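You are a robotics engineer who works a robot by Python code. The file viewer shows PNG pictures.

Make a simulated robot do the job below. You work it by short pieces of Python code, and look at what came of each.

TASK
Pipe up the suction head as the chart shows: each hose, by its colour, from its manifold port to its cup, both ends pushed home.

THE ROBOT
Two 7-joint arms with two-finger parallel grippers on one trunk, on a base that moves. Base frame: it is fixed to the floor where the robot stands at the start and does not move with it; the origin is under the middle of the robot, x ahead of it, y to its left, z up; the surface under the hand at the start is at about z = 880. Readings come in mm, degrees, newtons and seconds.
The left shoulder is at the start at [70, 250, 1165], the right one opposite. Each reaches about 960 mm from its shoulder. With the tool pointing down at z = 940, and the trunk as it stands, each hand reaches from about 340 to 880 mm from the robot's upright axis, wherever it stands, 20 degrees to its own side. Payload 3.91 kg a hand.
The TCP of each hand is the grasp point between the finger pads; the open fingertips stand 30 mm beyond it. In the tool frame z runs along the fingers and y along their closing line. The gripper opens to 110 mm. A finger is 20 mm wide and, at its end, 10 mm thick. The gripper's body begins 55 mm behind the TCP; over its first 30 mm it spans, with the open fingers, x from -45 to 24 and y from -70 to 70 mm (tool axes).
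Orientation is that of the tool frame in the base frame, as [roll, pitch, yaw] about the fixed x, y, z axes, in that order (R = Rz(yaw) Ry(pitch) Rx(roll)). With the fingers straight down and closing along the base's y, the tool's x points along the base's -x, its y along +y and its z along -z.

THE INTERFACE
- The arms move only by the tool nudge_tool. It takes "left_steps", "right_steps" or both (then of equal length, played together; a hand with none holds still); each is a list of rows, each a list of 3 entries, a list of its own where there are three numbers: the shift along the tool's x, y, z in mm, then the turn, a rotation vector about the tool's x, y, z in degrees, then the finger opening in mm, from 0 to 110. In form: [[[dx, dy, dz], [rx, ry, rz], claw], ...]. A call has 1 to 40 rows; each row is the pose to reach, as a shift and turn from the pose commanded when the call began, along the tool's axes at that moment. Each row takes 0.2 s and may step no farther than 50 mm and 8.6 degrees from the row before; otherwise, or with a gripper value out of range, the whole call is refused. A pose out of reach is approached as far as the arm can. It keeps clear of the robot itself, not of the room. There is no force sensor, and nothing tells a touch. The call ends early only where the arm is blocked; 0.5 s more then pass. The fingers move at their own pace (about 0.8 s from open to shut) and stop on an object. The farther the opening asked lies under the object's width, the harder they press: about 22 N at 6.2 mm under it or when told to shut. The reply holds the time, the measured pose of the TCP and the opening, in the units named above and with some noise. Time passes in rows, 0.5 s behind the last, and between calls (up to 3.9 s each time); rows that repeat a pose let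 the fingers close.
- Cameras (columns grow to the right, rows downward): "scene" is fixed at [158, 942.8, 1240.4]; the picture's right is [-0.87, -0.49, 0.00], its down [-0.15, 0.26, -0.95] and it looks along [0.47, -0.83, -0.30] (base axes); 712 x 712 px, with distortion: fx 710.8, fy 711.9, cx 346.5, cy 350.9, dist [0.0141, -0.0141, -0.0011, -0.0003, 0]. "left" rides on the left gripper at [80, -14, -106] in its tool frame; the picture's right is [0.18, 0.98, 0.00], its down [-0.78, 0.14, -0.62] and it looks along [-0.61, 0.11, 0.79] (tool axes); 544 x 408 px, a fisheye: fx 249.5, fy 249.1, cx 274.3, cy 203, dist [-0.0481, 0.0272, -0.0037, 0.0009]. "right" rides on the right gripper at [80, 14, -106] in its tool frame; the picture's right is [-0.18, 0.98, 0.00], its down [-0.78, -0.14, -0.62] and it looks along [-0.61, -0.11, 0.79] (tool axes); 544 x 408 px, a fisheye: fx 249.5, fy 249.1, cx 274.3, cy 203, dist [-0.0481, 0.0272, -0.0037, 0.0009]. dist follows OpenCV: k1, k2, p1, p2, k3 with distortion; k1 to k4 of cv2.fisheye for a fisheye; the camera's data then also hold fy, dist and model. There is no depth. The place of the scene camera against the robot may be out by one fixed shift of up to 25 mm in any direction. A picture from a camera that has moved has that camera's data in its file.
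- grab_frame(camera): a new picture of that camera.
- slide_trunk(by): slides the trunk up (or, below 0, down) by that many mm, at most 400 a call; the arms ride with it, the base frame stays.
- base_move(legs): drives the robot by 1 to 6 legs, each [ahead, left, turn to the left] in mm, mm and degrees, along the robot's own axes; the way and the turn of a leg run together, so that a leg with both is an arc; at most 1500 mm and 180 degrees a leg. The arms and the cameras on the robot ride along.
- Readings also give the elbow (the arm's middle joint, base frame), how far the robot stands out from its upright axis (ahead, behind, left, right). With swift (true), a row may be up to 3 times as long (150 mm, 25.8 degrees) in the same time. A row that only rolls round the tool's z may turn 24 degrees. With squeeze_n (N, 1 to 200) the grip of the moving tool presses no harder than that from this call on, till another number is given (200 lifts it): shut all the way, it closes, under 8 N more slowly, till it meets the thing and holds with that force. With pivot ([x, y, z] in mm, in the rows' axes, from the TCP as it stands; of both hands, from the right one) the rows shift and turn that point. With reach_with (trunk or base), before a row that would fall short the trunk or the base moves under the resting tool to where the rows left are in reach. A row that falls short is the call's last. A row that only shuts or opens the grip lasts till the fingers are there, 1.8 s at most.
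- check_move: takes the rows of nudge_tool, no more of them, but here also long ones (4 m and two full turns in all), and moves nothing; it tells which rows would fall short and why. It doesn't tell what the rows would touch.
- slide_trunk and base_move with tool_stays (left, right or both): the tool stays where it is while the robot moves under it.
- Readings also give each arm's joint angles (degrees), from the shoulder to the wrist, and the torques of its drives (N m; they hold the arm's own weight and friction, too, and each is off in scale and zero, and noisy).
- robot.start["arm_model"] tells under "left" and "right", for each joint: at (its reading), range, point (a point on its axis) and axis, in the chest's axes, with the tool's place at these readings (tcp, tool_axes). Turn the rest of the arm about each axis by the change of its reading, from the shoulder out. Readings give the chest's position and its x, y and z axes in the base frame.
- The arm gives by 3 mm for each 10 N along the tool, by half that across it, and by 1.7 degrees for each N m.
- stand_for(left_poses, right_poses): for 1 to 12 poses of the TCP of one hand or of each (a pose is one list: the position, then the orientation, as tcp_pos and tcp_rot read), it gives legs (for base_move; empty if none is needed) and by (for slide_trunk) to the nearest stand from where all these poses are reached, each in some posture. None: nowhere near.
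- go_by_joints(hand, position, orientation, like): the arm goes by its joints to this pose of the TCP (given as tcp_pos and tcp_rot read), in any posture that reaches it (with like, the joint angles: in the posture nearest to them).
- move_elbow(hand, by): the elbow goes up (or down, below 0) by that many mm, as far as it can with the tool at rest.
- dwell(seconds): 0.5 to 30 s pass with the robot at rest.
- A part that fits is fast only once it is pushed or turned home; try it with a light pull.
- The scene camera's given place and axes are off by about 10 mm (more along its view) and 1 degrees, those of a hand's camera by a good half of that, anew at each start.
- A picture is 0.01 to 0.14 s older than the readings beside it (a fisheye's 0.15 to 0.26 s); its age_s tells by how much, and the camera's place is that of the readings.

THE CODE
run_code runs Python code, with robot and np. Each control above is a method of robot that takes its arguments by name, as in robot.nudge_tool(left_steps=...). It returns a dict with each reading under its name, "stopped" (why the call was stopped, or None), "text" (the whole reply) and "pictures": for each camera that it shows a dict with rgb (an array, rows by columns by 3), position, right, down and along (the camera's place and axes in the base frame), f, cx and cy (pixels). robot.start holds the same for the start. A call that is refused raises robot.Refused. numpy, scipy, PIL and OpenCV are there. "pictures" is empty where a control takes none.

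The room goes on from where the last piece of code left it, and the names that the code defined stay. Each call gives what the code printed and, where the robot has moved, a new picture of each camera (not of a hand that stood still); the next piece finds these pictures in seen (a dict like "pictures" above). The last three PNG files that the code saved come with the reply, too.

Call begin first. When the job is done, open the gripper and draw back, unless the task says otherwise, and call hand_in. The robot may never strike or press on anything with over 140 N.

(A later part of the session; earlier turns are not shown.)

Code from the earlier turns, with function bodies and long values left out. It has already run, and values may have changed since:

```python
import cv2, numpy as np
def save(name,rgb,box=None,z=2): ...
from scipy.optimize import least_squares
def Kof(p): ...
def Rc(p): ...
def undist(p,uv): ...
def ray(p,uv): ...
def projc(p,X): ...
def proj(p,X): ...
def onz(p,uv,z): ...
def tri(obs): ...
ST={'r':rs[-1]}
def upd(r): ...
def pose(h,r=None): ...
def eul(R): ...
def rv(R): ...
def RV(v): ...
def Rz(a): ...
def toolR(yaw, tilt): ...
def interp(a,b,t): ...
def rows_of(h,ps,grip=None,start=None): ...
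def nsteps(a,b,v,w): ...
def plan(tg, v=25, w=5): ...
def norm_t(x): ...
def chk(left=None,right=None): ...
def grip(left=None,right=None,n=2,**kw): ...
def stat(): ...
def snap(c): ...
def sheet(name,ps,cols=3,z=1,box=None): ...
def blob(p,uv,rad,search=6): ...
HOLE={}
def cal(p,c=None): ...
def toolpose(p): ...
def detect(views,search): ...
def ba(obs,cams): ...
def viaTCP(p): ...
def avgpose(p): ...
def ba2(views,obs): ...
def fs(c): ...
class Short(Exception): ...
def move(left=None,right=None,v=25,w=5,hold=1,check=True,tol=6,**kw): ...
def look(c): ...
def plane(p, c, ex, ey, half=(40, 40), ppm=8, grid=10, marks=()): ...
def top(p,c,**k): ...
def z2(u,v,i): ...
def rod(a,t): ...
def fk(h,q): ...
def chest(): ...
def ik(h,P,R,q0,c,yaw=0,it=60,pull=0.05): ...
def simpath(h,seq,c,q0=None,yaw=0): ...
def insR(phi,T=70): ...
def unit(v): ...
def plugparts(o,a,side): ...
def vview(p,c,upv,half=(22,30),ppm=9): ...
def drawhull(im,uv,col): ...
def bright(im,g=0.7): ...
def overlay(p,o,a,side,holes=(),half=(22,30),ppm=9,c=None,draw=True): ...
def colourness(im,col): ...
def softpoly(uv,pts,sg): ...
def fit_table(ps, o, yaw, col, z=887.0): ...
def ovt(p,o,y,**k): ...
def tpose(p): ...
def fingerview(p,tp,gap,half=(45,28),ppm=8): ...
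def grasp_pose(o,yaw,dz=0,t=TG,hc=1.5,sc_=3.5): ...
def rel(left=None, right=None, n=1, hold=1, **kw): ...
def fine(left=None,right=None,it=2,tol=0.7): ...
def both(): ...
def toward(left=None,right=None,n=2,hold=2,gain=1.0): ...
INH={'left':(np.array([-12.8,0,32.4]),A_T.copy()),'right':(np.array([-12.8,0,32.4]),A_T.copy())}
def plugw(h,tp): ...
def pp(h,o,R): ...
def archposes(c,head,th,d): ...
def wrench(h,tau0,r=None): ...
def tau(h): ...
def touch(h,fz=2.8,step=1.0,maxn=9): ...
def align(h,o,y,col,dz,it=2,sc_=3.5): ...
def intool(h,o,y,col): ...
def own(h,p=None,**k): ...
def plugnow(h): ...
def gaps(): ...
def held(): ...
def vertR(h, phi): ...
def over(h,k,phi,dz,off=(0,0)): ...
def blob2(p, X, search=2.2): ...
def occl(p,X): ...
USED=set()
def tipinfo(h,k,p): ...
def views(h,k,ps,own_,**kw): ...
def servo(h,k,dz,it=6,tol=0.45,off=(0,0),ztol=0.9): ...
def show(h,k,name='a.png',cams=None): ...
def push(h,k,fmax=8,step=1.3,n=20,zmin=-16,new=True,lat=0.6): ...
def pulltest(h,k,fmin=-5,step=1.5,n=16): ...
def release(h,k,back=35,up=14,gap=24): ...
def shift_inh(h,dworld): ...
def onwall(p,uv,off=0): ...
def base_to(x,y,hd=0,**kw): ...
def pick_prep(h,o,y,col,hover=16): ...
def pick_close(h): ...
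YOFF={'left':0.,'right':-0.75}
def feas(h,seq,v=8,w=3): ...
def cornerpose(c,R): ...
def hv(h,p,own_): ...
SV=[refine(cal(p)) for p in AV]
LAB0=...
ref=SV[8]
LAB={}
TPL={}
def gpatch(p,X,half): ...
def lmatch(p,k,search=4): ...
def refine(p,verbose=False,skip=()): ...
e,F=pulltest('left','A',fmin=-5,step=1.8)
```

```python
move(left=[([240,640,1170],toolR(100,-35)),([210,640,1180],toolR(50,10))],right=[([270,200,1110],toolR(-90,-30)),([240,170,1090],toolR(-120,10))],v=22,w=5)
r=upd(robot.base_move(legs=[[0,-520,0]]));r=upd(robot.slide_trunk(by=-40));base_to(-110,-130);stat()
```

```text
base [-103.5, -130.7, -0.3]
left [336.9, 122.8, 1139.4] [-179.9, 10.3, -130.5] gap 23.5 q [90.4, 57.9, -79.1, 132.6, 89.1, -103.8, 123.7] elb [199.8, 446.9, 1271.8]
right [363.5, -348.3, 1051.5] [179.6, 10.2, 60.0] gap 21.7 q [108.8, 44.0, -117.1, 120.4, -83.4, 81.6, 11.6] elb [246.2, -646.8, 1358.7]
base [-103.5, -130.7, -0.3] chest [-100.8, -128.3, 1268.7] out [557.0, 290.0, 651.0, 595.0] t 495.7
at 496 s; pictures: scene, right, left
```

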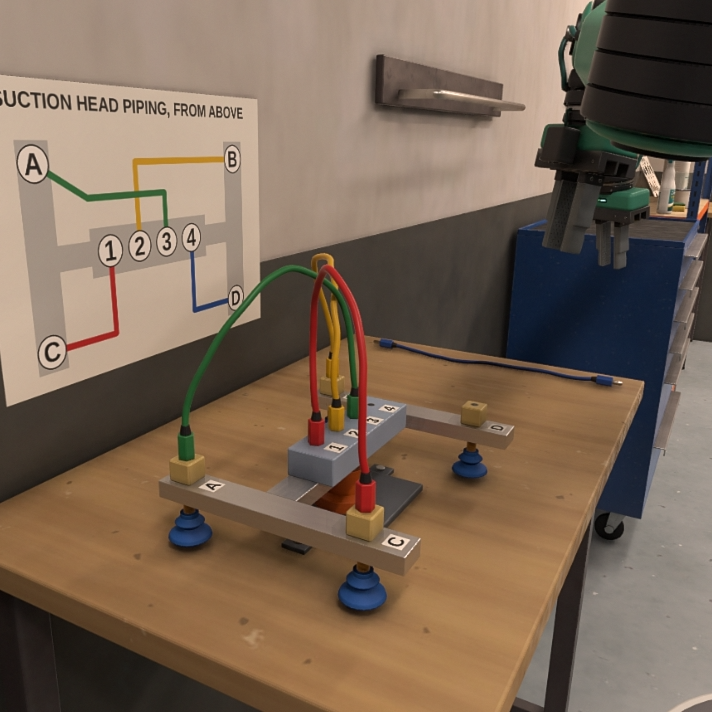

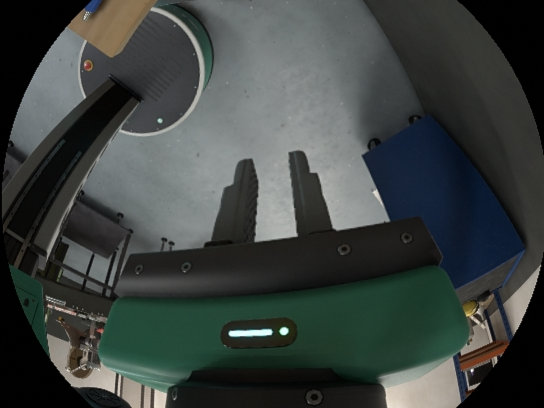

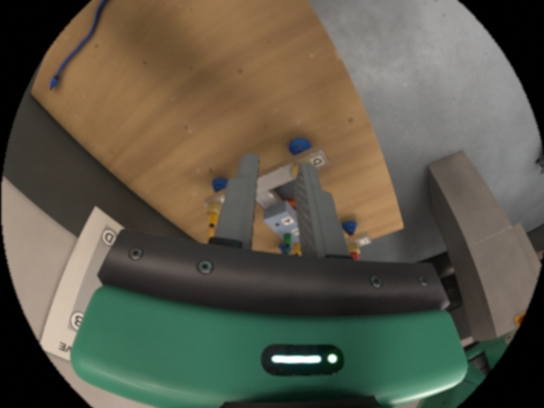

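```python
grip(left=34,right=34,n=1)
oL,yL=np.array([684,-124,887.]),-3;oR,yR=np.array([305,-133,887.]),183
GL=[([540,-60,1070],toolR(10,15)),grasp_pose(oL,yL,70,hc=0)];GR=[([330,-220,1020],toolR(-160,18)),grasp_pose(oR,yR,70,hc=0)]
chk(left=GL+[grasp_pose(oL,yL,-5,hc=0)],right=GR+[grasp_pose(oR,yR,-5,hc=0)])
move(left=GL,v=20);move(right=GR,v=18)
pl,pr_=look('left'),look('right')
oL,yL=fit_table([pl],oL,yL,'blue');oR,yR=fit_table([pr_],oR,yR,'blue');print(oL,yL,oR,yR)
sheet('a.png',[ovt(pl,oL,yL),ovt(pr_,oR,yR)],2);stat()
```

```text
gap 33.7 34.0
every row is in reach
[ 683.17 -121.89  887.  ] 1.6976181556222454 [ 304.57 -126.15  887.  ] 179.66450217405202
left [658.9, -122.4, 982.6] [-179.8, 20.1, 177.2] gap 33.7 q [80.7, 10.6, -89.8, 64.4, 65.9, -72.4, 55.2] elb [360.1, 173.0, 1203.6]
right [328.8, -130.1, 980.7] [179.8, 20.3, 3.1] gap 34.0 q [96.8, 14.5, -113.6, 103.9, -67.6, 71.0, 76.5] elb [352.4, -465.3, 1306.6]
base [-103.6, -130.6, -0.3] chest [-98.6, -127.4, 1265.7] out [787.0, 290.0, 377.0, 404.0] t 505.6
at 506 s; pictures: scene, right, left, a.png
```

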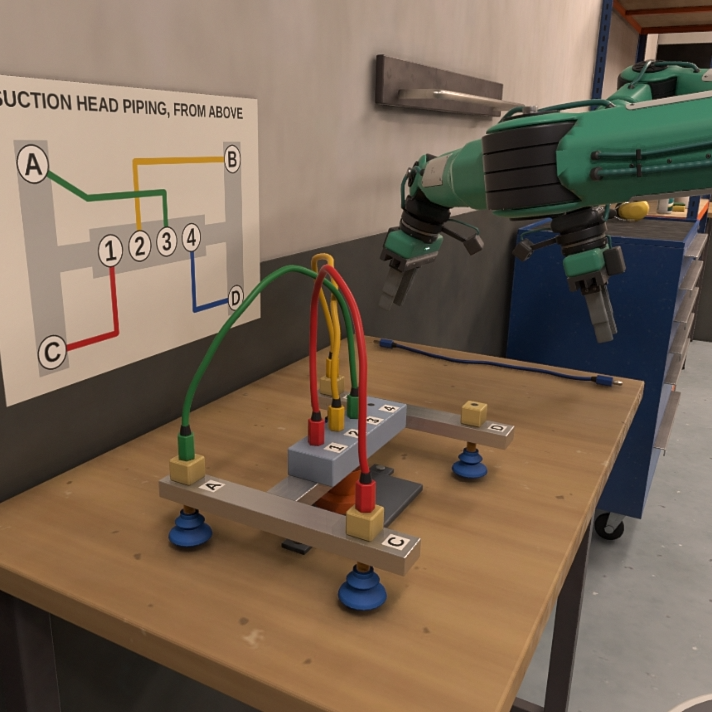

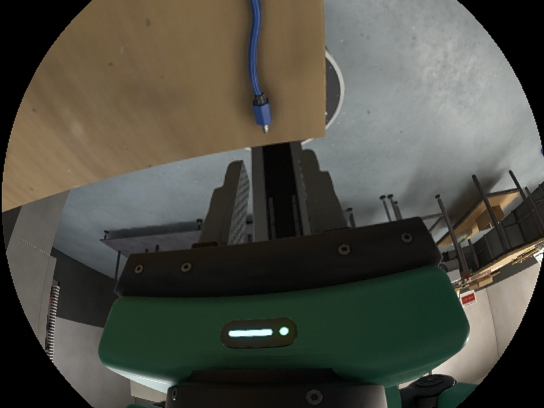

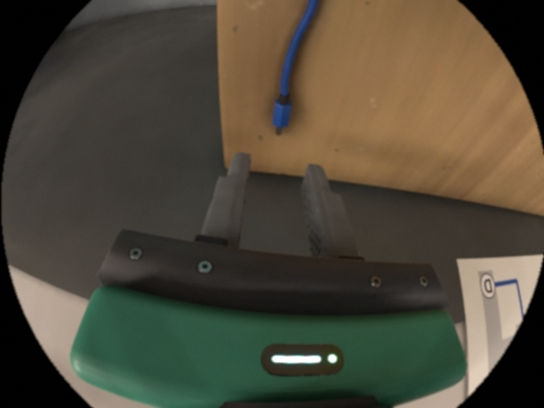

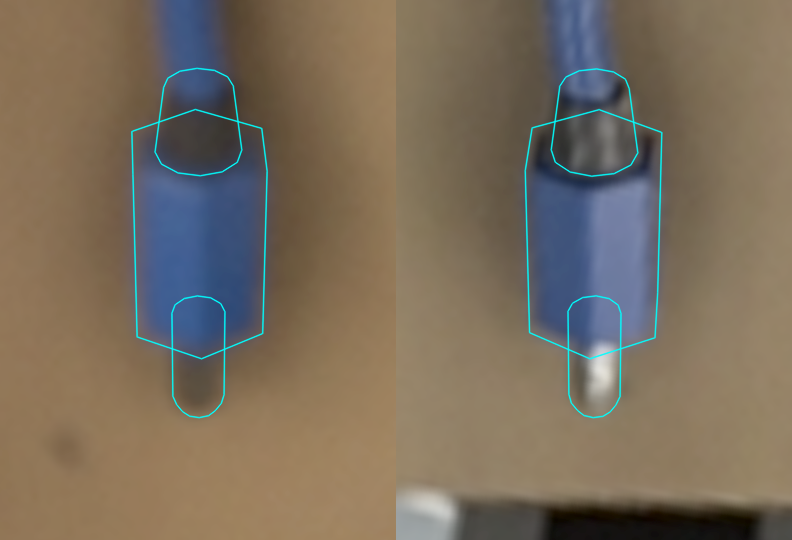

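```python
oL,yL=pick_prep('left',oL,yL,'blue');oR,yR=pick_prep('right',oR,yR,'blue');INH['right'][0][1]=YOFF['right']
ims=[own('left'),own('right')]
grip(left=18,right=18,n=1);grip(left=0,right=0,n=4)
rel(left=[-1,0,12],right=[1,0,12],n=3);rel(left=[-3,0,22],right=[3,0,22],n=4);held()
ims+=[own('left'),own('right')];sheet('a.png',ims,4);stat()
a,b=plugnow('left')[0],plugnow('right')[0];print(a,b,np.linalg.norm(a-b))
```

```text
align left [ 681.23 -121.29  887.  ] 2.9 [-0.55  0.29 -0.59] [-0.08  0.   -0.03]
  align left [ 682.14 -121.43  887.  ] 3.1 [ 0.55  0.57 -0.3 ] [-0.14 -0.03  0.16]
  touch left 4 corner 880.7 [-2.2  -0.04  5.46]
  in tool left [-14.2    0.5   31.36] [-0.94  0.01  0.34]
  align right [ 304.08 -128.78  887.  ] 179.2 [-2.44 -0.37 -0.6 ] [-0.05  0.01  0.1 ]
  align right [ 303.39 -128.27  887.  ] 178.5 [ 0.84 -0.49  0.05] [-0.11 -0.   -0.58]
  touch right 5 corner 879.1 [ 1.18 -0.57  3.83]
  in tool right [-13.53   0.73  31.07] [-0.94  0.02  0.34]
gap 18.6 18.1
gap 13.6 13.7
left [655.8, -123.7, 944.4] [179.9, 20.0, -177.1] gap 13.5 q [77.7, 8.9, -91.2, 61.9, 62.9, -71.2, 61.5] elb [355.9, 160.6, 1181.2]
right [329.8, -129.0, 943.1] [-179.9, 19.9, -0.9] gap 13.8 q [94.0, 13.8, -116.6, 102.0, -70.0, 66.4, 78.9] elb [354.5, -461.9, 1287.8]
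base [-103.6, -130.6, -0.3] chest [-99.3, -129.6, 1268.5] out [784.0, 290.0, 366.0, 400.0] t 522.4
[ 679.84 -122.43  919.78] [ 306.52 -127.83  918.49] 373.35767144922147
at 522 s; pictures: scene, right, left, a.png
```

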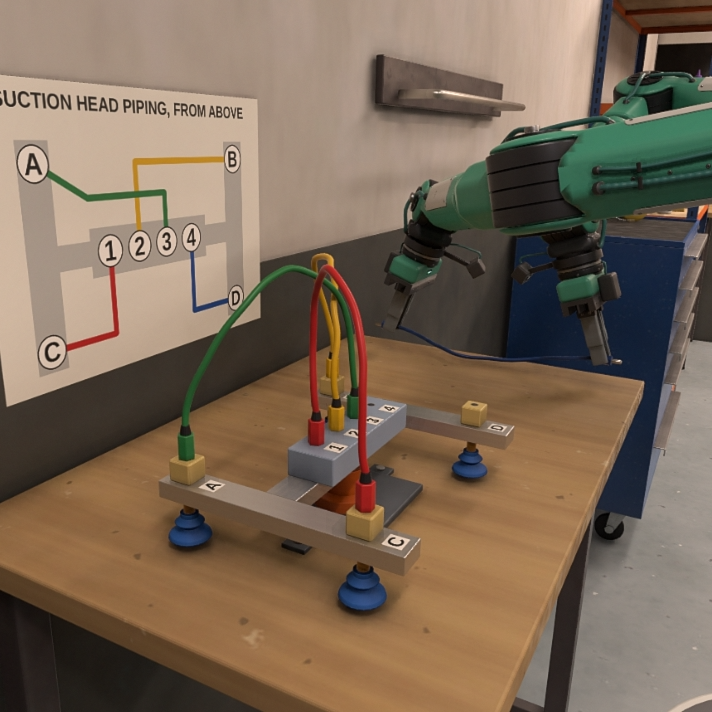

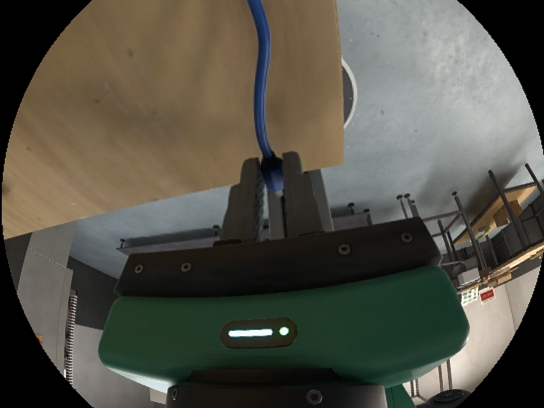

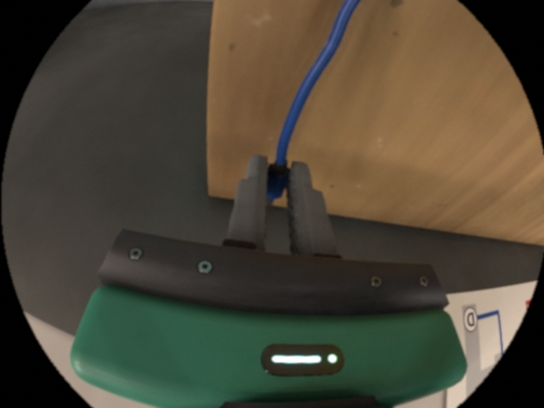

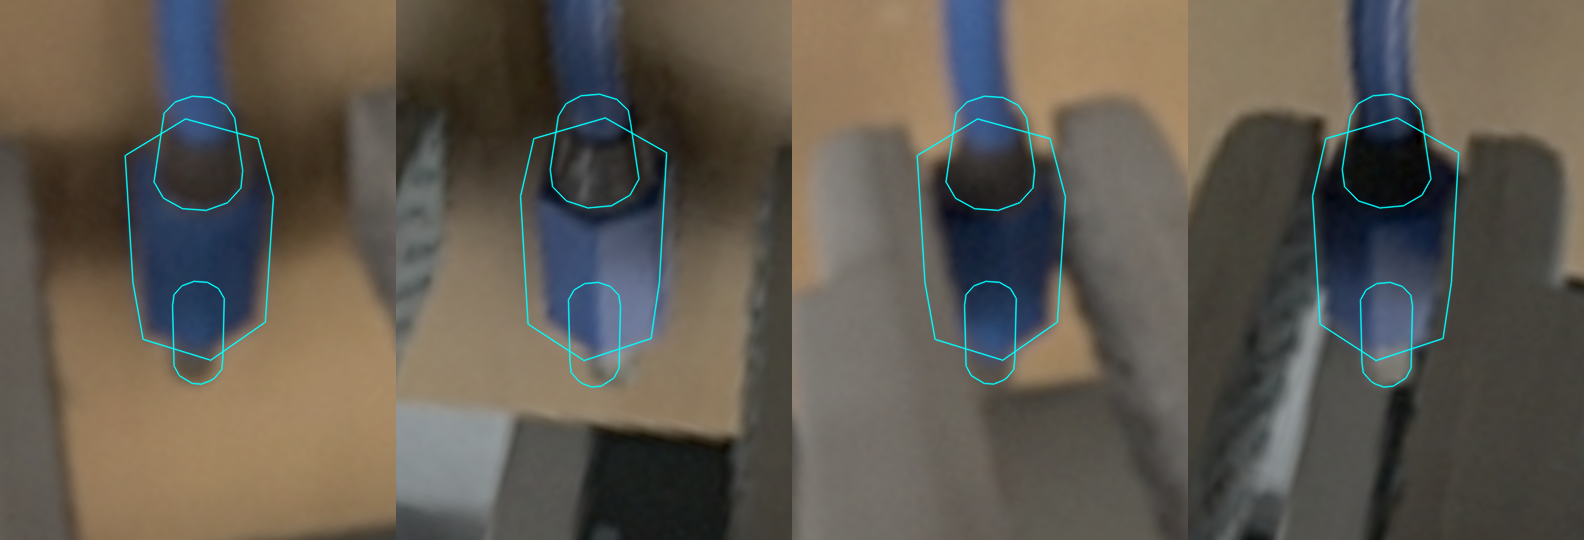

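```python
for c,hd,th,d in (([490,-125,970],3,8,372),([475,-125,1000],25,16,367),([450,-130,1025],55,26,356),([425,-135,1040],80,36,339)):
    l_,r_=archposes(c,hd,th,d);move(left=l_,right=r_,v=12,w=3.5);print(th,gaps());held()
r=upd(robot.base_move(legs=[[-190,0,0]]));held()
c0=(plugnow('left')[0]+plugnow('right')[0])/2;print(c0)
for c,hd,th,d in (([235,-135,1050],90,60,286),([235,-135,1060],90,90,200)):
    l_,r_=archposes(c,hd,th,d);move(left=l_,right=r_,v=10,w=3);print(th,gaps());held()
sheet('a.png',[own('left'),own('right')],2);stat()
```

```text
8 (13.5, 13.8)
   right err [ 4.1  -0.89  1.14] [-0.04  0.09  0.  ]
16 (13.5, 13.8)
26 (13.6, 13.8)
36 (13.6, 13.8)
[ 234.05 -133.25 1041.58]
   left err [ 2.3   0.02 -1.95] [-0.2   0.15 -0.03]
60 (13.5, 13.8)
90 (13.5, 13.8)
left [233.9, -11.5, 1085.3] [179.8, -70.0, -89.7] gap 13.5 q [45.0, 52.3, -51.0, 111.0, 120.2, -50.6, 121.6] elb [-29.6, 426.1, 1098.7]
right [237.5, -261.6, 1083.6] [-179.9, -70.1, 90.0] gap 13.8 q [71.1, 58.4, -84.9, 109.0, -35.3, 40.5, -77.5] elb [-15.8, -712.4, 1199.8]
base [-290.1, -124.3, -0.6] chest [-289.8, -127.3, 1271.6] out [591.0, 290.0, 643.0, 656.0] t 538.7
at 539 s; pictures: scene, right, left, a.png
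```

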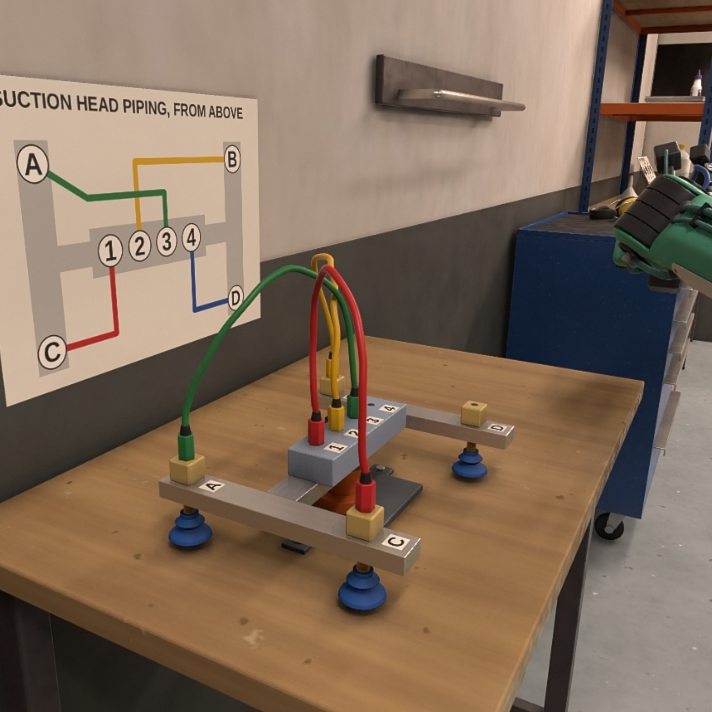

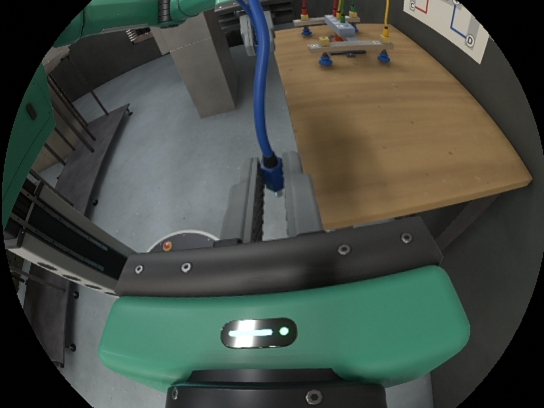

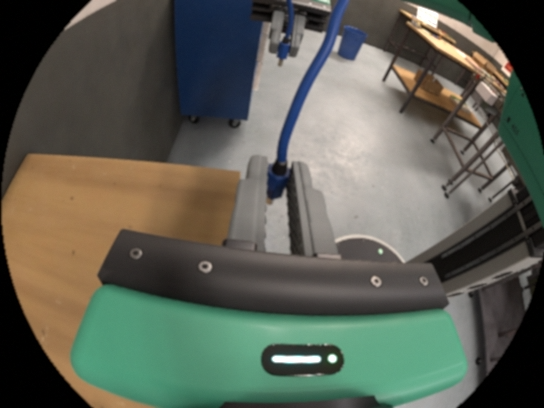

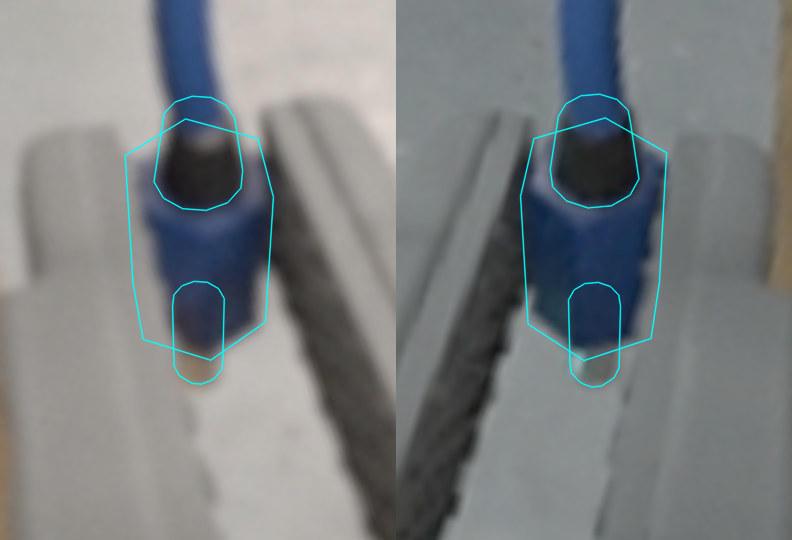

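```python
def virt(ps,b):
    bx,by,bh=ST['r']['robot x, y, heading'];Rr=Rz(bh-b[2]);return [(np.array([bx,by,0])+Rr@(p-np.array([b[0],b[1],0])),Rr@R) for p,R in ps]
def paths(phiL=-18,phiR=28):
    L=[pp('left',[310,385,1050],vertR('left',-55)),pp('left',[420,350,1030],vertR('left',-25)),over('left','4',phiL,25),over('left','4',phiL,-28)]
    R=[pp('right',[290,200,1050],vertR('right',65)),pp('right',[355,200,1025],vertR('right',40)),over('right','D',phiR,25),over('right','D',phiR,-28)]
    return L,R
for b in [(-400,250,0),(-330,250,0),(-330,150,0),(-400,150,0),(-330,100,15),(-380,100,15),(-300,50,20),(-330,200,10)]:
    out=[]
    for phiL in(-18,-8):
        L,R=paths(phiL);t=feas('left',virt(L,b),14,4);out.append('ok' if 'every row' in t else t[27:110])
    t=feas('right',virt(R,b),14,4);out.append('ok' if 'every row' in t else t[27:110]);print(b,out)
```

```text
(-400, 250, 0) ['ok', " row 27, 28, 29, 30, 31 (row 27: the arm would meet the robot's body; short by 5.0 ", 'ok']
(-330, 250, 0) ['ok', " row 22, 23, 24, 25, 26, 27 (row 22: the arm would meet the robot's body; short by ", 'ok']
(-330, 150, 0) ['ok', 'ok', 'ok']
(-400, 150, 0) ['ok', 'ok', 'ok']
(-330, 100, 15) ['ok', 'ok', 'ok']
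(-380, 100, 15) ['ok', 'ok', 'ok']
(-300, 50, 20) ['ok', 'ok', 'ok']
(-330, 200, 10) ['ok', " row 24, 25, 26, 27, 28 (row 24: the arm would meet the robot's body; short by 8.0 ", 'ok']
at 539 s; pictures: scene
```

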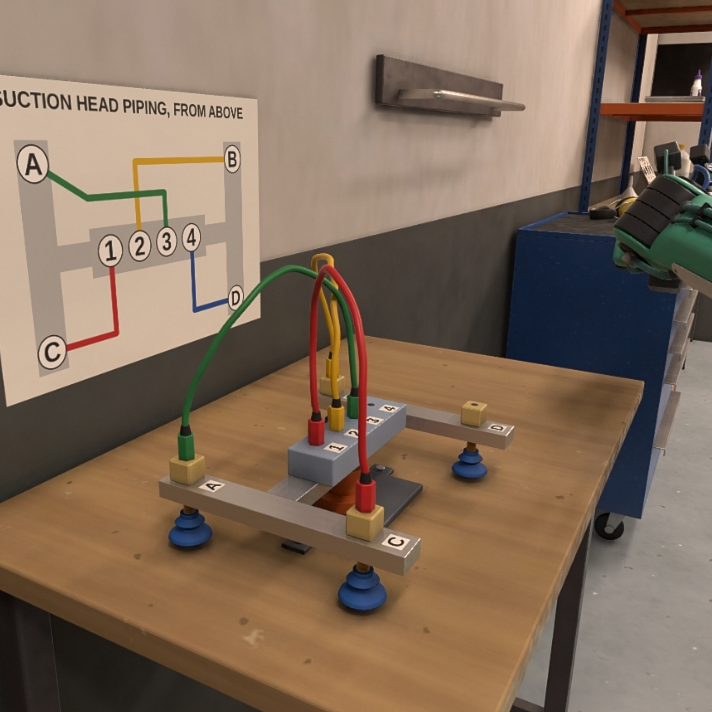

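```python
r=upd(robot.base_move(legs=[[-60,0,0],[0,285,0]]));held()
L,R=paths(-16)
move(left=L[:1],right=R[:1],v=12,w=3);held();stat()
move(left=[pp('left',[410,352,1030],vertR('left',-22))],right=R[1:2],v=10,w=3);held();stat()
```

```text
right err [ 1.82 -4.68  1.2 ] [ 0.22 -0.03  0.09]
left [295.4, 402.9, 1074.3] [179.9, -69.8, -54.9] gap 13.5 q [43.5, 61.5, -49.9, 104.6, 108.4, -29.4, 138.2] elb [-121.2, 749.8, 1133.5]
right [282.1, 172.7, 1074.5] [-179.8, -70.3, 64.9] gap 13.8 q [93.9, 33.0, -115.1, 102.9, -45.3, -4.9, -45.4] elb [56.4, -297.6, 1287.9]
base [-348.9, 161.0, -0.4] chest [-345.4, 160.0, 1272.3] out [674.0, 290.0, 679.0, 532.0] t 545.9
left [388.1, 359.4, 1053.2] [-179.7, -70.1, -22.2] gap 13.5 q [25.3, 14.3, -9.3, 101.9, 28.1, -54.0, 172.9] elb [-93.0, 503.0, 928.1]
right [336.1, 184.2, 1048.9] [179.8, -70.1, 40.1] gap 13.8 q [101.2, 19.1, -129.3, 99.7, -13.9, -34.2, -53.7] elb [93.5, -215.2, 1334.9]
base [-348.9, 161.0, -0.4] chest [-344.0, 159.4, 1273.0] out [770.0, 290.0, 414.0, 446.0] t 549.3
at 549 s; pictures: scene, right, left
```

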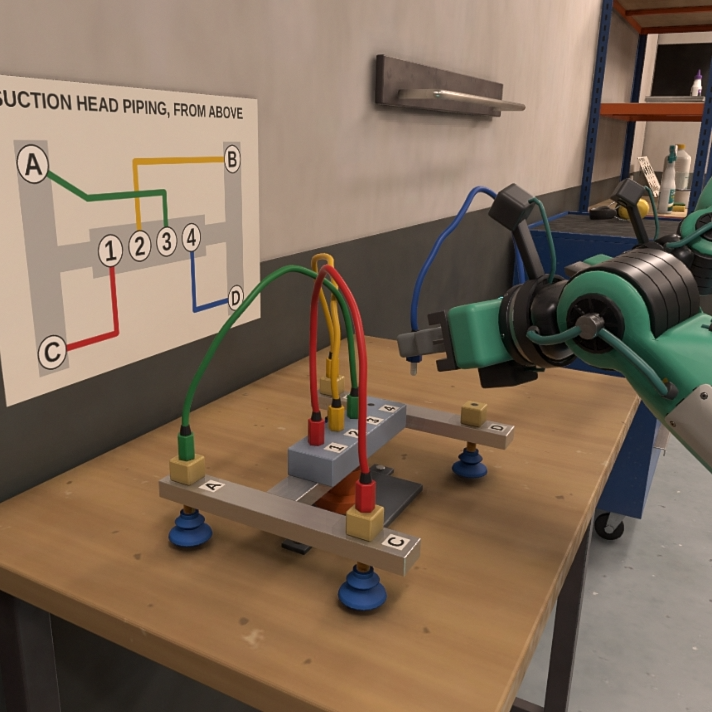

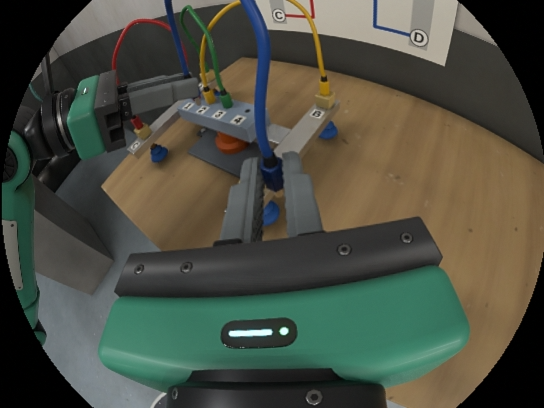

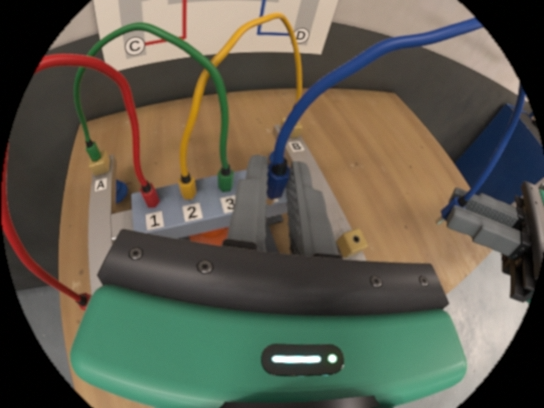

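```python
print(feas('left',[over('left','4',-19,25),over('left','4',-19,-28)]))
move(left=[over('left','4',-19,25),over('left','4',-19,9)],right=[pp('right',[372,200,1012],vertR('right',38))]*2,v=8,w=3);held()
servo('left','4',3.0);P=show('left','4');stat()
```

```text
every row is in reach
  servo left [-1.02  2.11 10.18] tilt [ 0.13 -0.26] 4l4lAlB
  servo left [ 0.6  -0.37  3.2 ] tilt [ 0.07 -0.18] l4lAlB
  servo left [ 0.11 -0.02  3.1 ] tilt [ 0.07 -0.2 ] l4lAlB
(array([ 0.11, -0.02,  3.1 ]), array([-0., -0., -1.])) (13.5, 13.8)
left [438.5, 341.9, 1010.5] [179.7, -70.0, -18.7] gap 13.5 q [27.8, -4.2, 4.4, 89.3, 21.4, -51.7, 153.6] elb [-73.4, 377.5, 930.2]
right [354.5, 184.1, 1034.7] [180.0, -70.2, 37.9] gap 13.8 q [99.0, 17.6, -129.1, 95.8, -13.8, -34.6, -53.2] elb [96.2, -202.4, 1321.5]
base [-348.9, 161.0, -0.4] chest [-343.8, 159.0, 1273.0] out [822.0, 290.0, 314.0, 437.0] t 554.1
at 554 s; pictures: scene, right, left, a.png
```

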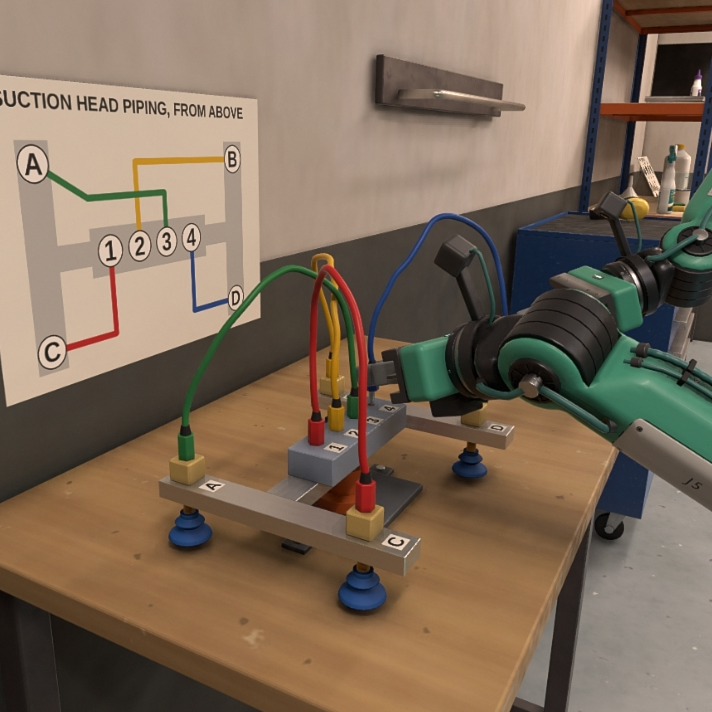

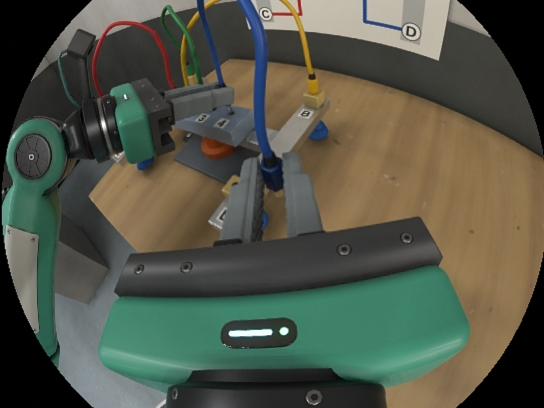

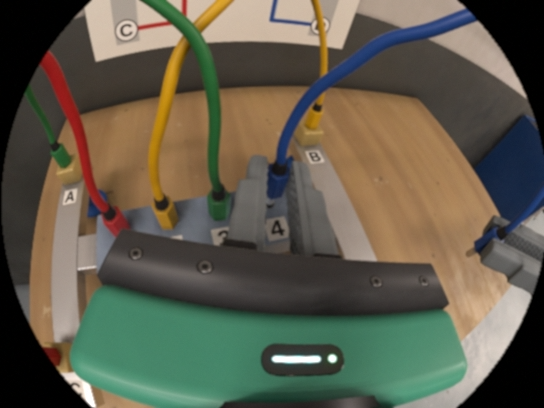

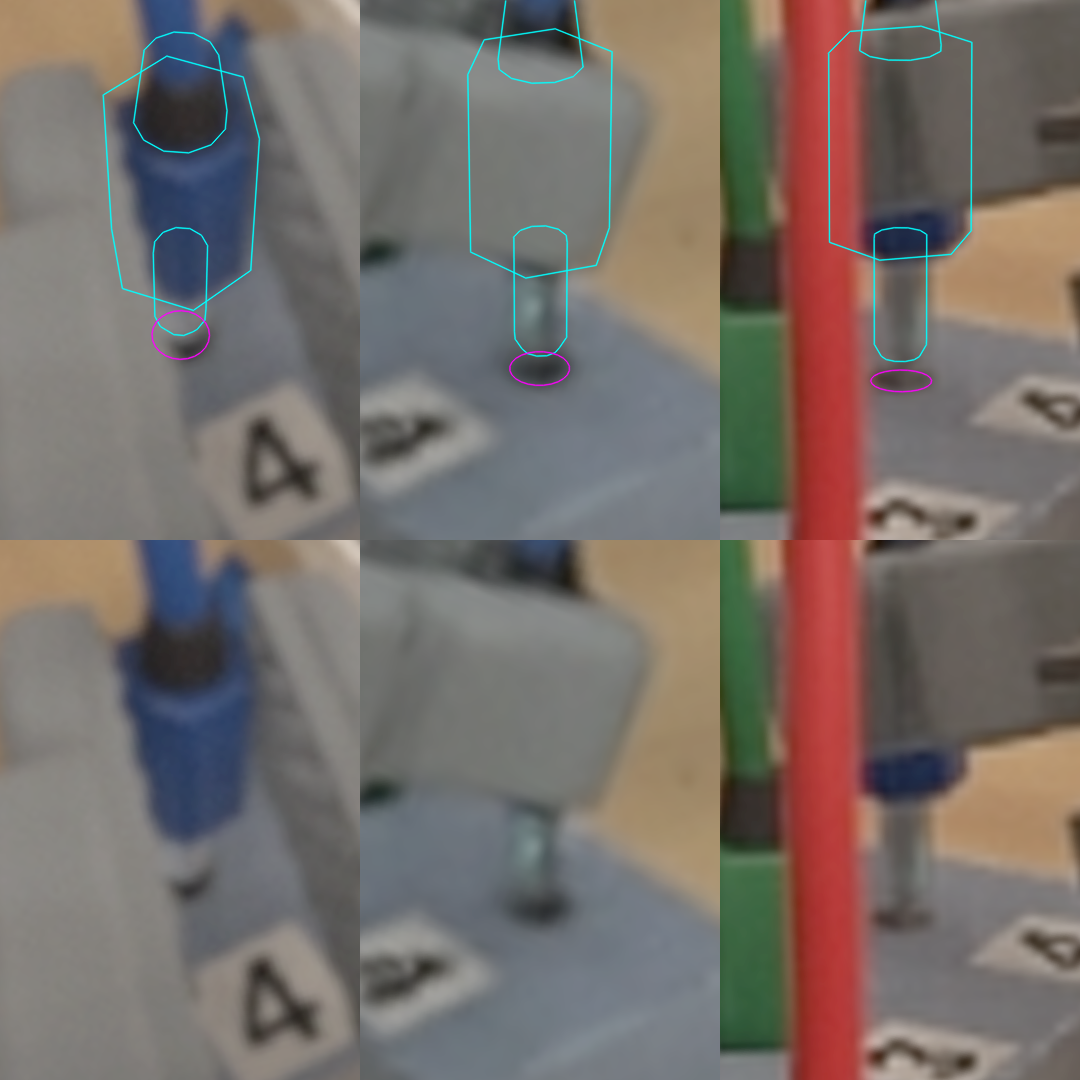

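```python
shift_inh('left',-0.4*Rz(-19)[:,0])
e,F=push('left','4',fmax=7,n=15)
if e[2]<-5: e,F=push('left','4',fmax=19,n=18,new=False)
P=show('left','4')
```

```text
push  0 [-1.33  0.15  2.05] F [-2.5  0.9  0.2] tilt [ 0.1 -0.2] 13.5
  push  1 [-0.89 -0.4   1.55] F [-0.9 -0.  -0.3] tilt [ 0.1 -0.2] 13.5
  push  2 [ 1.07  0.43 -1.47] F [-1.4  0.8 -0. ] tilt [ 0.  -0.2] 13.5
  push  3 [ 0.61 -0.21 -1.69] F [-0.5  0.8  1.1] tilt [ 0.1 -0.1] 13.5
  push  4 [ 0.18 -0.21 -2.74] F [4.1 0.8 2.5] tilt [0.1 0. ] 13.5
  push  5 [ 0.19 -0.16 -3.58] F [ 1.6 -0.1  3.3] tilt [0.1 0.1] 13.5
  push  6 [ 0.22 -0.24 -3.98] F [3.4 0.7 4.1] tilt [0.1 0.3] 13.5
  push  7 [ 0.22 -0.22 -4.55] F [3.3 1.  6. ] tilt [0.1 0.4] 13.5
  push  8 [ 0.2  -0.2  -7.02] F [4.  0.7 4.4] tilt [0.1 0.3] 13.5
  push  9 [ 0.17 -0.15 -7.15] F [ 1.3 -0.   5. ] tilt [0.1 0.4] 13.5
  push 10 [ 0.25 -0.15 -7.52] F [ 1.4 -0.1  6.8] tilt [0.2 0.4] 13.5
  push 11 [ 0.2  -0.1  -7.79] F [ 1.6 -0.   8.4] tilt [0.2 0.4] 13.5
  push  0 [ 0.22 -0.08 -8.17] F [ 1.6 -0.   9. ] tilt [0.3 0.5] 13.5
  push  1 [ 0.17 -0.09 -8.78] F [ 4.8  1.1 11. ] tilt [0.3 0.8] 13.5
  push  2 [ 0.22 -0.09 -9.26] F [ 3.3 -0.1 11.6] tilt [0.3 0.8] 13.5
  push  3 [ 0.28 -0.14 -9.69] F [ 3.3 -0.2 13.3] tilt [0.3 0.9] 13.5
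  push  4 [  0.21  -0.07 -10.79] F [ 3.8 -0.5 10. ] tilt [0.4 0.8] 13.5
  push  5 [  0.15  -0.11 -13.38] F [ 1.8 -0.2 11.6] tilt [0.3 0.7] 13.5
  push  6 [  0.13  -0.07 -13.76] F [ 0.6  1.4 14.1] tilt [0.3 0.8] 13.5
  push  7 [  0.14  -0.08 -13.82] F [ 1.5  0.1 15.6] tilt [0.4 0.9] 13.5
  push  8 [  0.14  -0.03 -13.76] F [ 3.2 -0.5 17.1] tilt [0.4 1.1] 13.5
  push  9 [  0.17   0.04 -13.72] F [ 4.  -0.7 18.7] tilt [0.5 1.2] 13.5
  push 10 [  0.37  -0.1  -14.02] F [ 0.8  1.4 22.2] tilt [0.4 1.5] 13.5
(array([  0.36,  -0.1 , -14.01]), array([ 0.03, -0.01, -1.  ])) (13.5, 13.8)
at 566 s; pictures: scene, left, a.png
```

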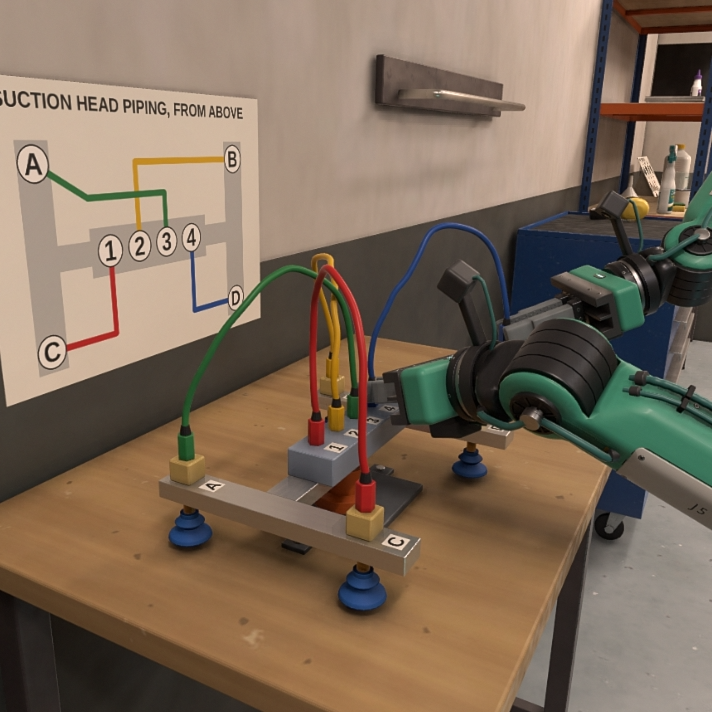

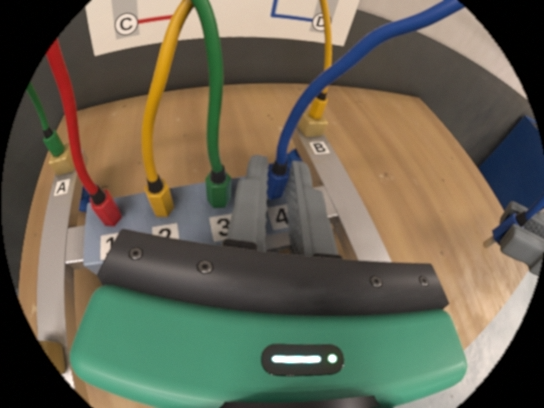

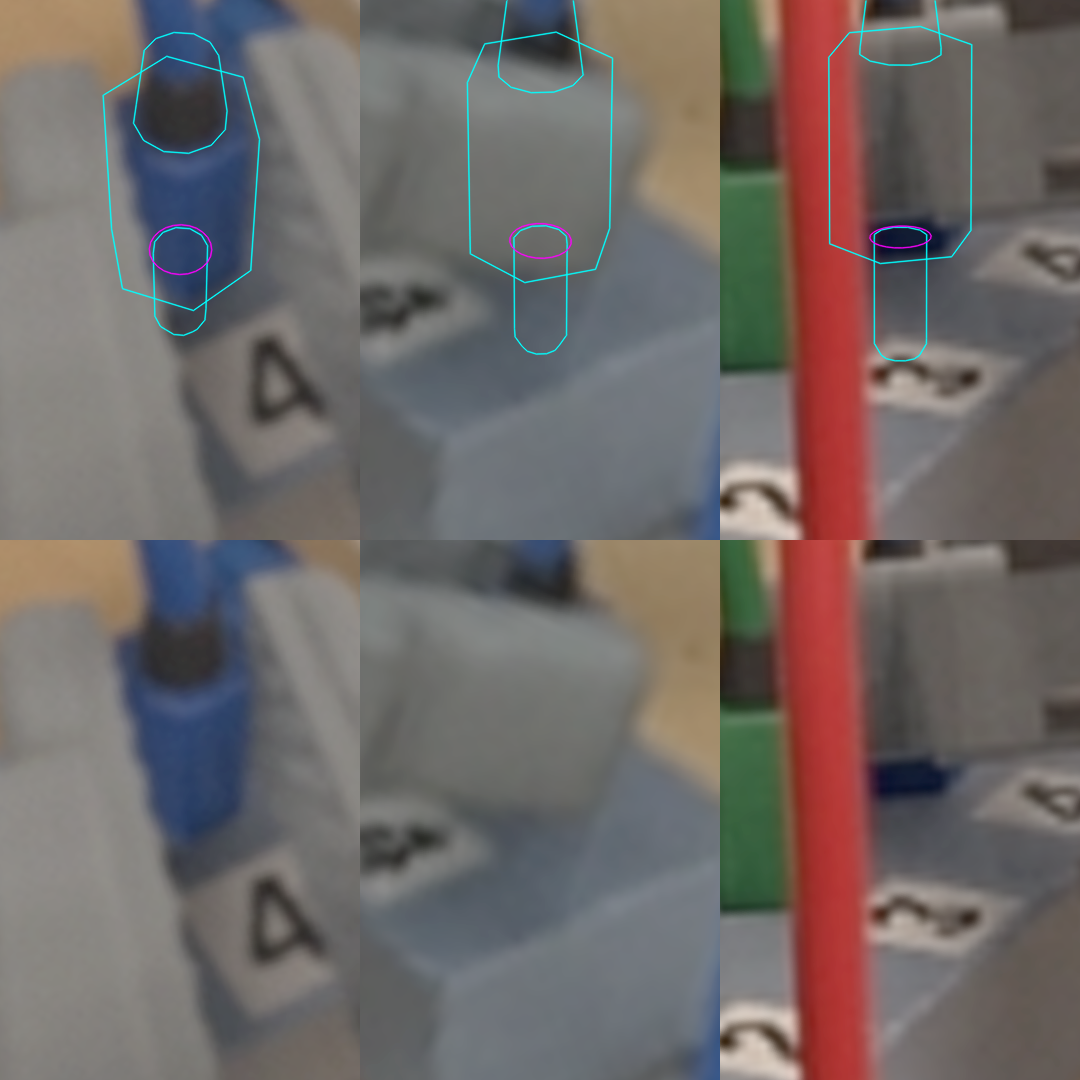

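```python
e,F=pulltest('left','4',fmin=-5,step=1.8)
assert e[2]<-12
release('left','4',back=50,up=14,gap=21)
move(left=([345,392,1030],insR(-30)),v=10,w=3)
shift_inh('right',-0.8*Rz(38)[:,0])
print(feas('right',[over('right','D',28,25),over('right','D',28,-28)]))
move(right=[over('right','D',28,28),over('right','D',28,9)],v=8,w=3)
servo('right','D',3.0);P=show('right','D');stat()
```

```text
pull  0 [  0.3   -0.02 -13.82] F [ 2.6 -0.  19. ] 13.5
  pull  1 [  0.32  -0.05 -13.91] F [ 1.9 -0.2 17.3] 13.5
  pull  2 [  0.24  -0.03 -13.85] F [ 3.3 -0.3 11.7] 13.6
  pull  3 [  0.18   0.01 -13.83] F [ 3.  -0.4 10.4] 13.6
  pull  4 [  0.15  -0.01 -13.84] F [ 2.4 -0.2  7.5] 13.6
  pull  5 [  0.09  -0.01 -13.8 ] F [ 2.1 -0.1  4.2] 13.6
  pull  6 [  0.06  -0.01 -13.78] F [2.6 0.6 1.4] 14.0
  pull  7 [  0.01  -0.03 -13.85] F [ 4.3  0.2 -2.2] 13.8
  pull  8 [  0.07  -0.08 -13.92] F [ 2.9  0.5 -3.7] 13.8
  pull  9 [  0.02  -0.02 -13.81] F [ 3.9  1.4 -6.2] 13.8
  before release [4.  0.3 2.8] [  0.07  -0.1  -13.94]
gap 21.0 13.8
every row is in reach
  servo right [-0.5  -0.18  9.11] tilt [-0.11 -0.23] Dl1l2l3l4lB
  servo right [-1.13 -0.12  1.75] tilt [-0.09 -0.22] l1l2l3l4lBlC
  servo right [0.2  0.41 2.79] tilt [-0.12 -0.32] Dl1l2l3l4lBlC
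  servo right [0.37 0.57 2.66] tilt [-0.1  -0.32] Dl1l2l3l4lBlC
  servo right [-0.23 -1.16  2.71] tilt [-0.15 -0.18] l1l2l3l4lBlC
  servo right [0.42 0.71 2.6 ] tilt [-0.02 -0.39] Dl1l2l3l4lBlC
  servo right [0.38 0.51 2.87] tilt [-0.07 -0.29] Dl1l2l3l4lBlC
(array([0.38, 0.51, 2.87]), array([-0.01,  0.  , -1.  ])) (21.0, 13.8)
left [344.3, 391.6, 1031.7] [179.7, -70.0, -29.9] gap 21.0 q [19.0, 5.5, 7.3, 105.2, 41.4, -64.6, 147.4] elb [-129.7, 448.8, 905.8]
right [357.7, 250.5, 1002.3] [-179.3, -69.9, 27.6] gap 13.8 q [93.3, 6.4, -126.6, 88.1, -1.2, -46.4, -58.4] elb [119.0, -124.4, 1285.5]
base [-348.9, 161.0, -0.4] chest [-344.9, 160.6, 1274.9] out [743.0, 290.0, 393.0, 355.0] t 585.1
at 585 s; pictures: scene, right, left, a.png
```

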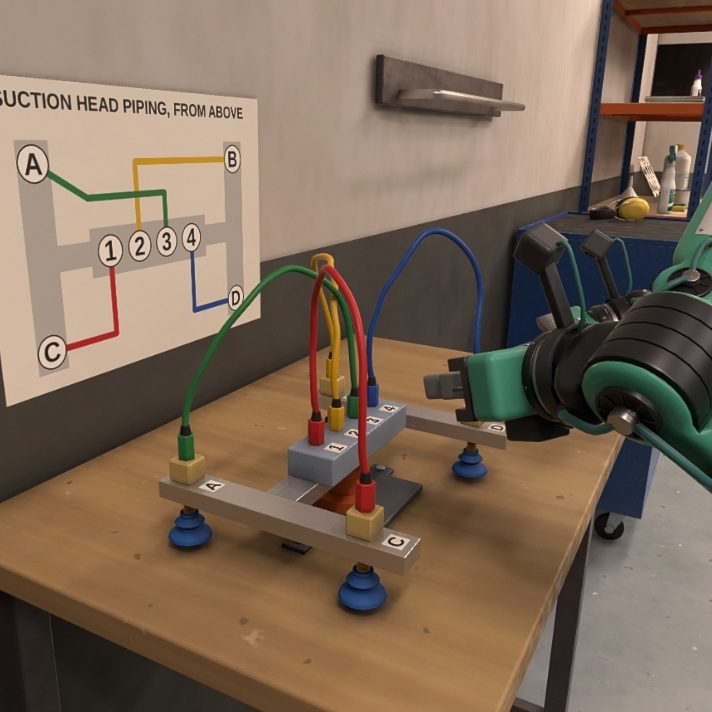

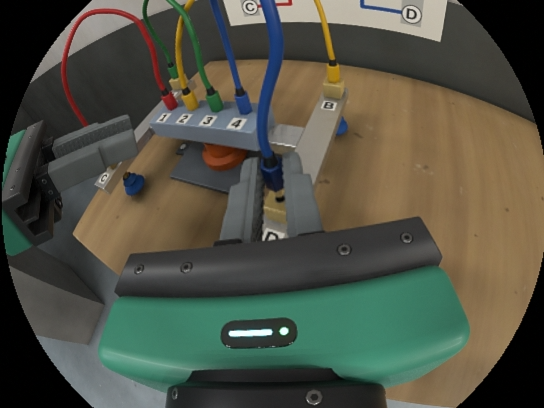

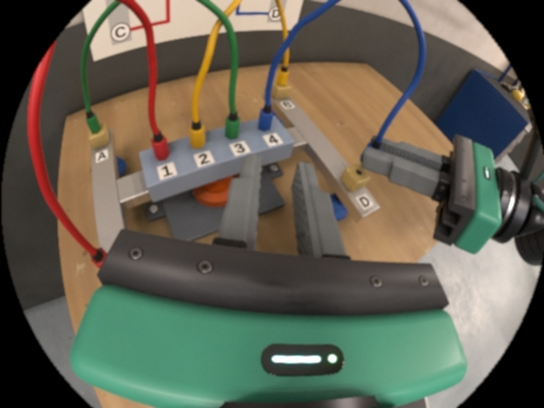

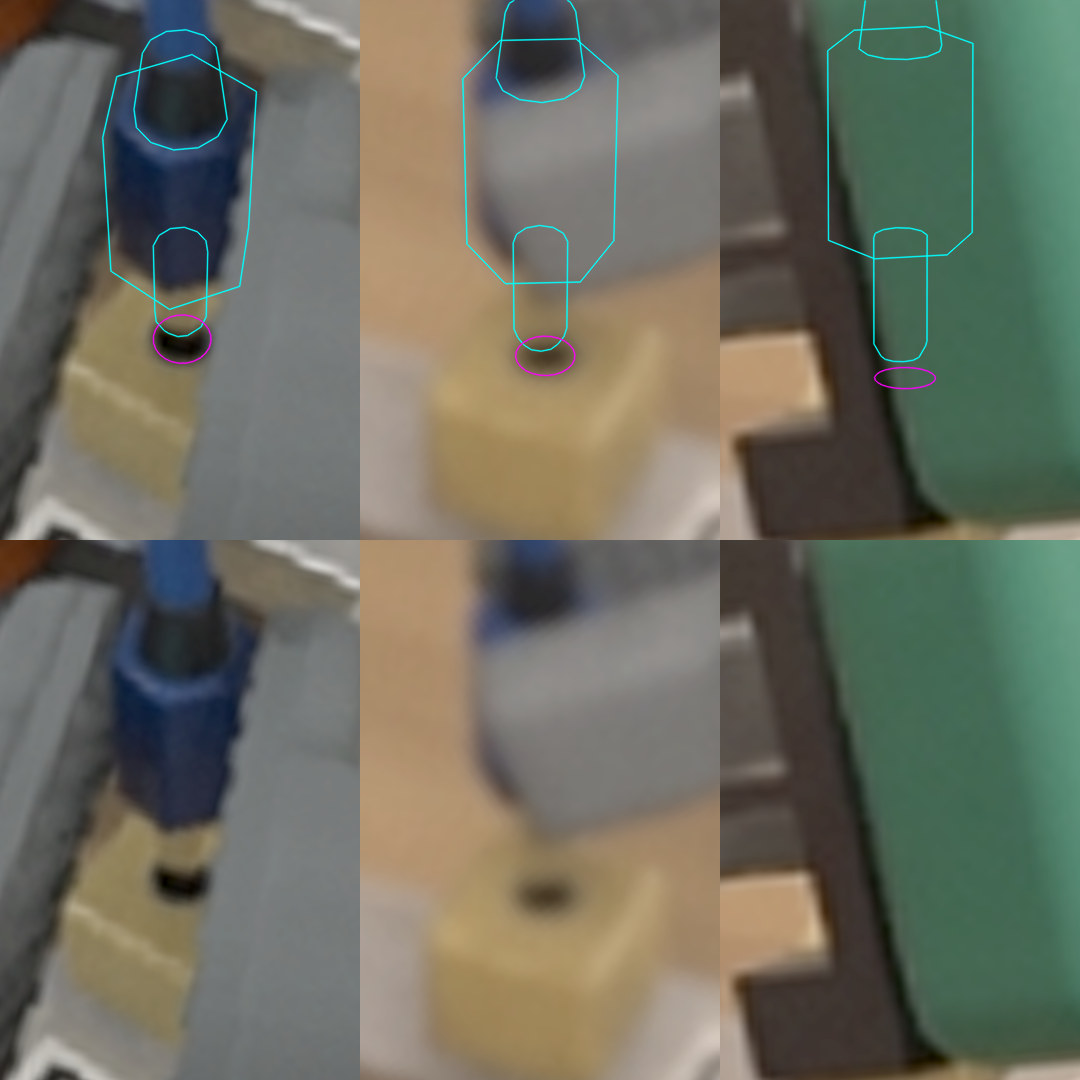

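```python
shift_inh('right',0.9*Rz(28)[:,0]+[0,0,0.4])
servo('right','D',2.2,it=5);P=show('right','D')
```

```text
servo right [1.17 0.93 3.28] tilt [-0.07 -0.29] Dl1l2l3l4lBlC
  servo right [-0.73 -0.53  1.99] tilt [-0.12 -0.22] l1l2l3l4lBlC
  servo right [-0.8  -0.28  2.02] tilt [-0.13 -0.22] l1l2l3l4lBlC
  servo right [-0.11 -0.77  1.93] tilt [-0.1  -0.23] l1l2l3l4lBlC
  servo right [ 0.1  -0.15  2.65] tilt [-0.1  -0.26] l1l2l3l4lBlC
(array([ 0.1 , -0.16,  2.66]), array([-0.,  0., -1.])) (21.0, 13.8)
at 588 s; pictures: scene, a.png
```

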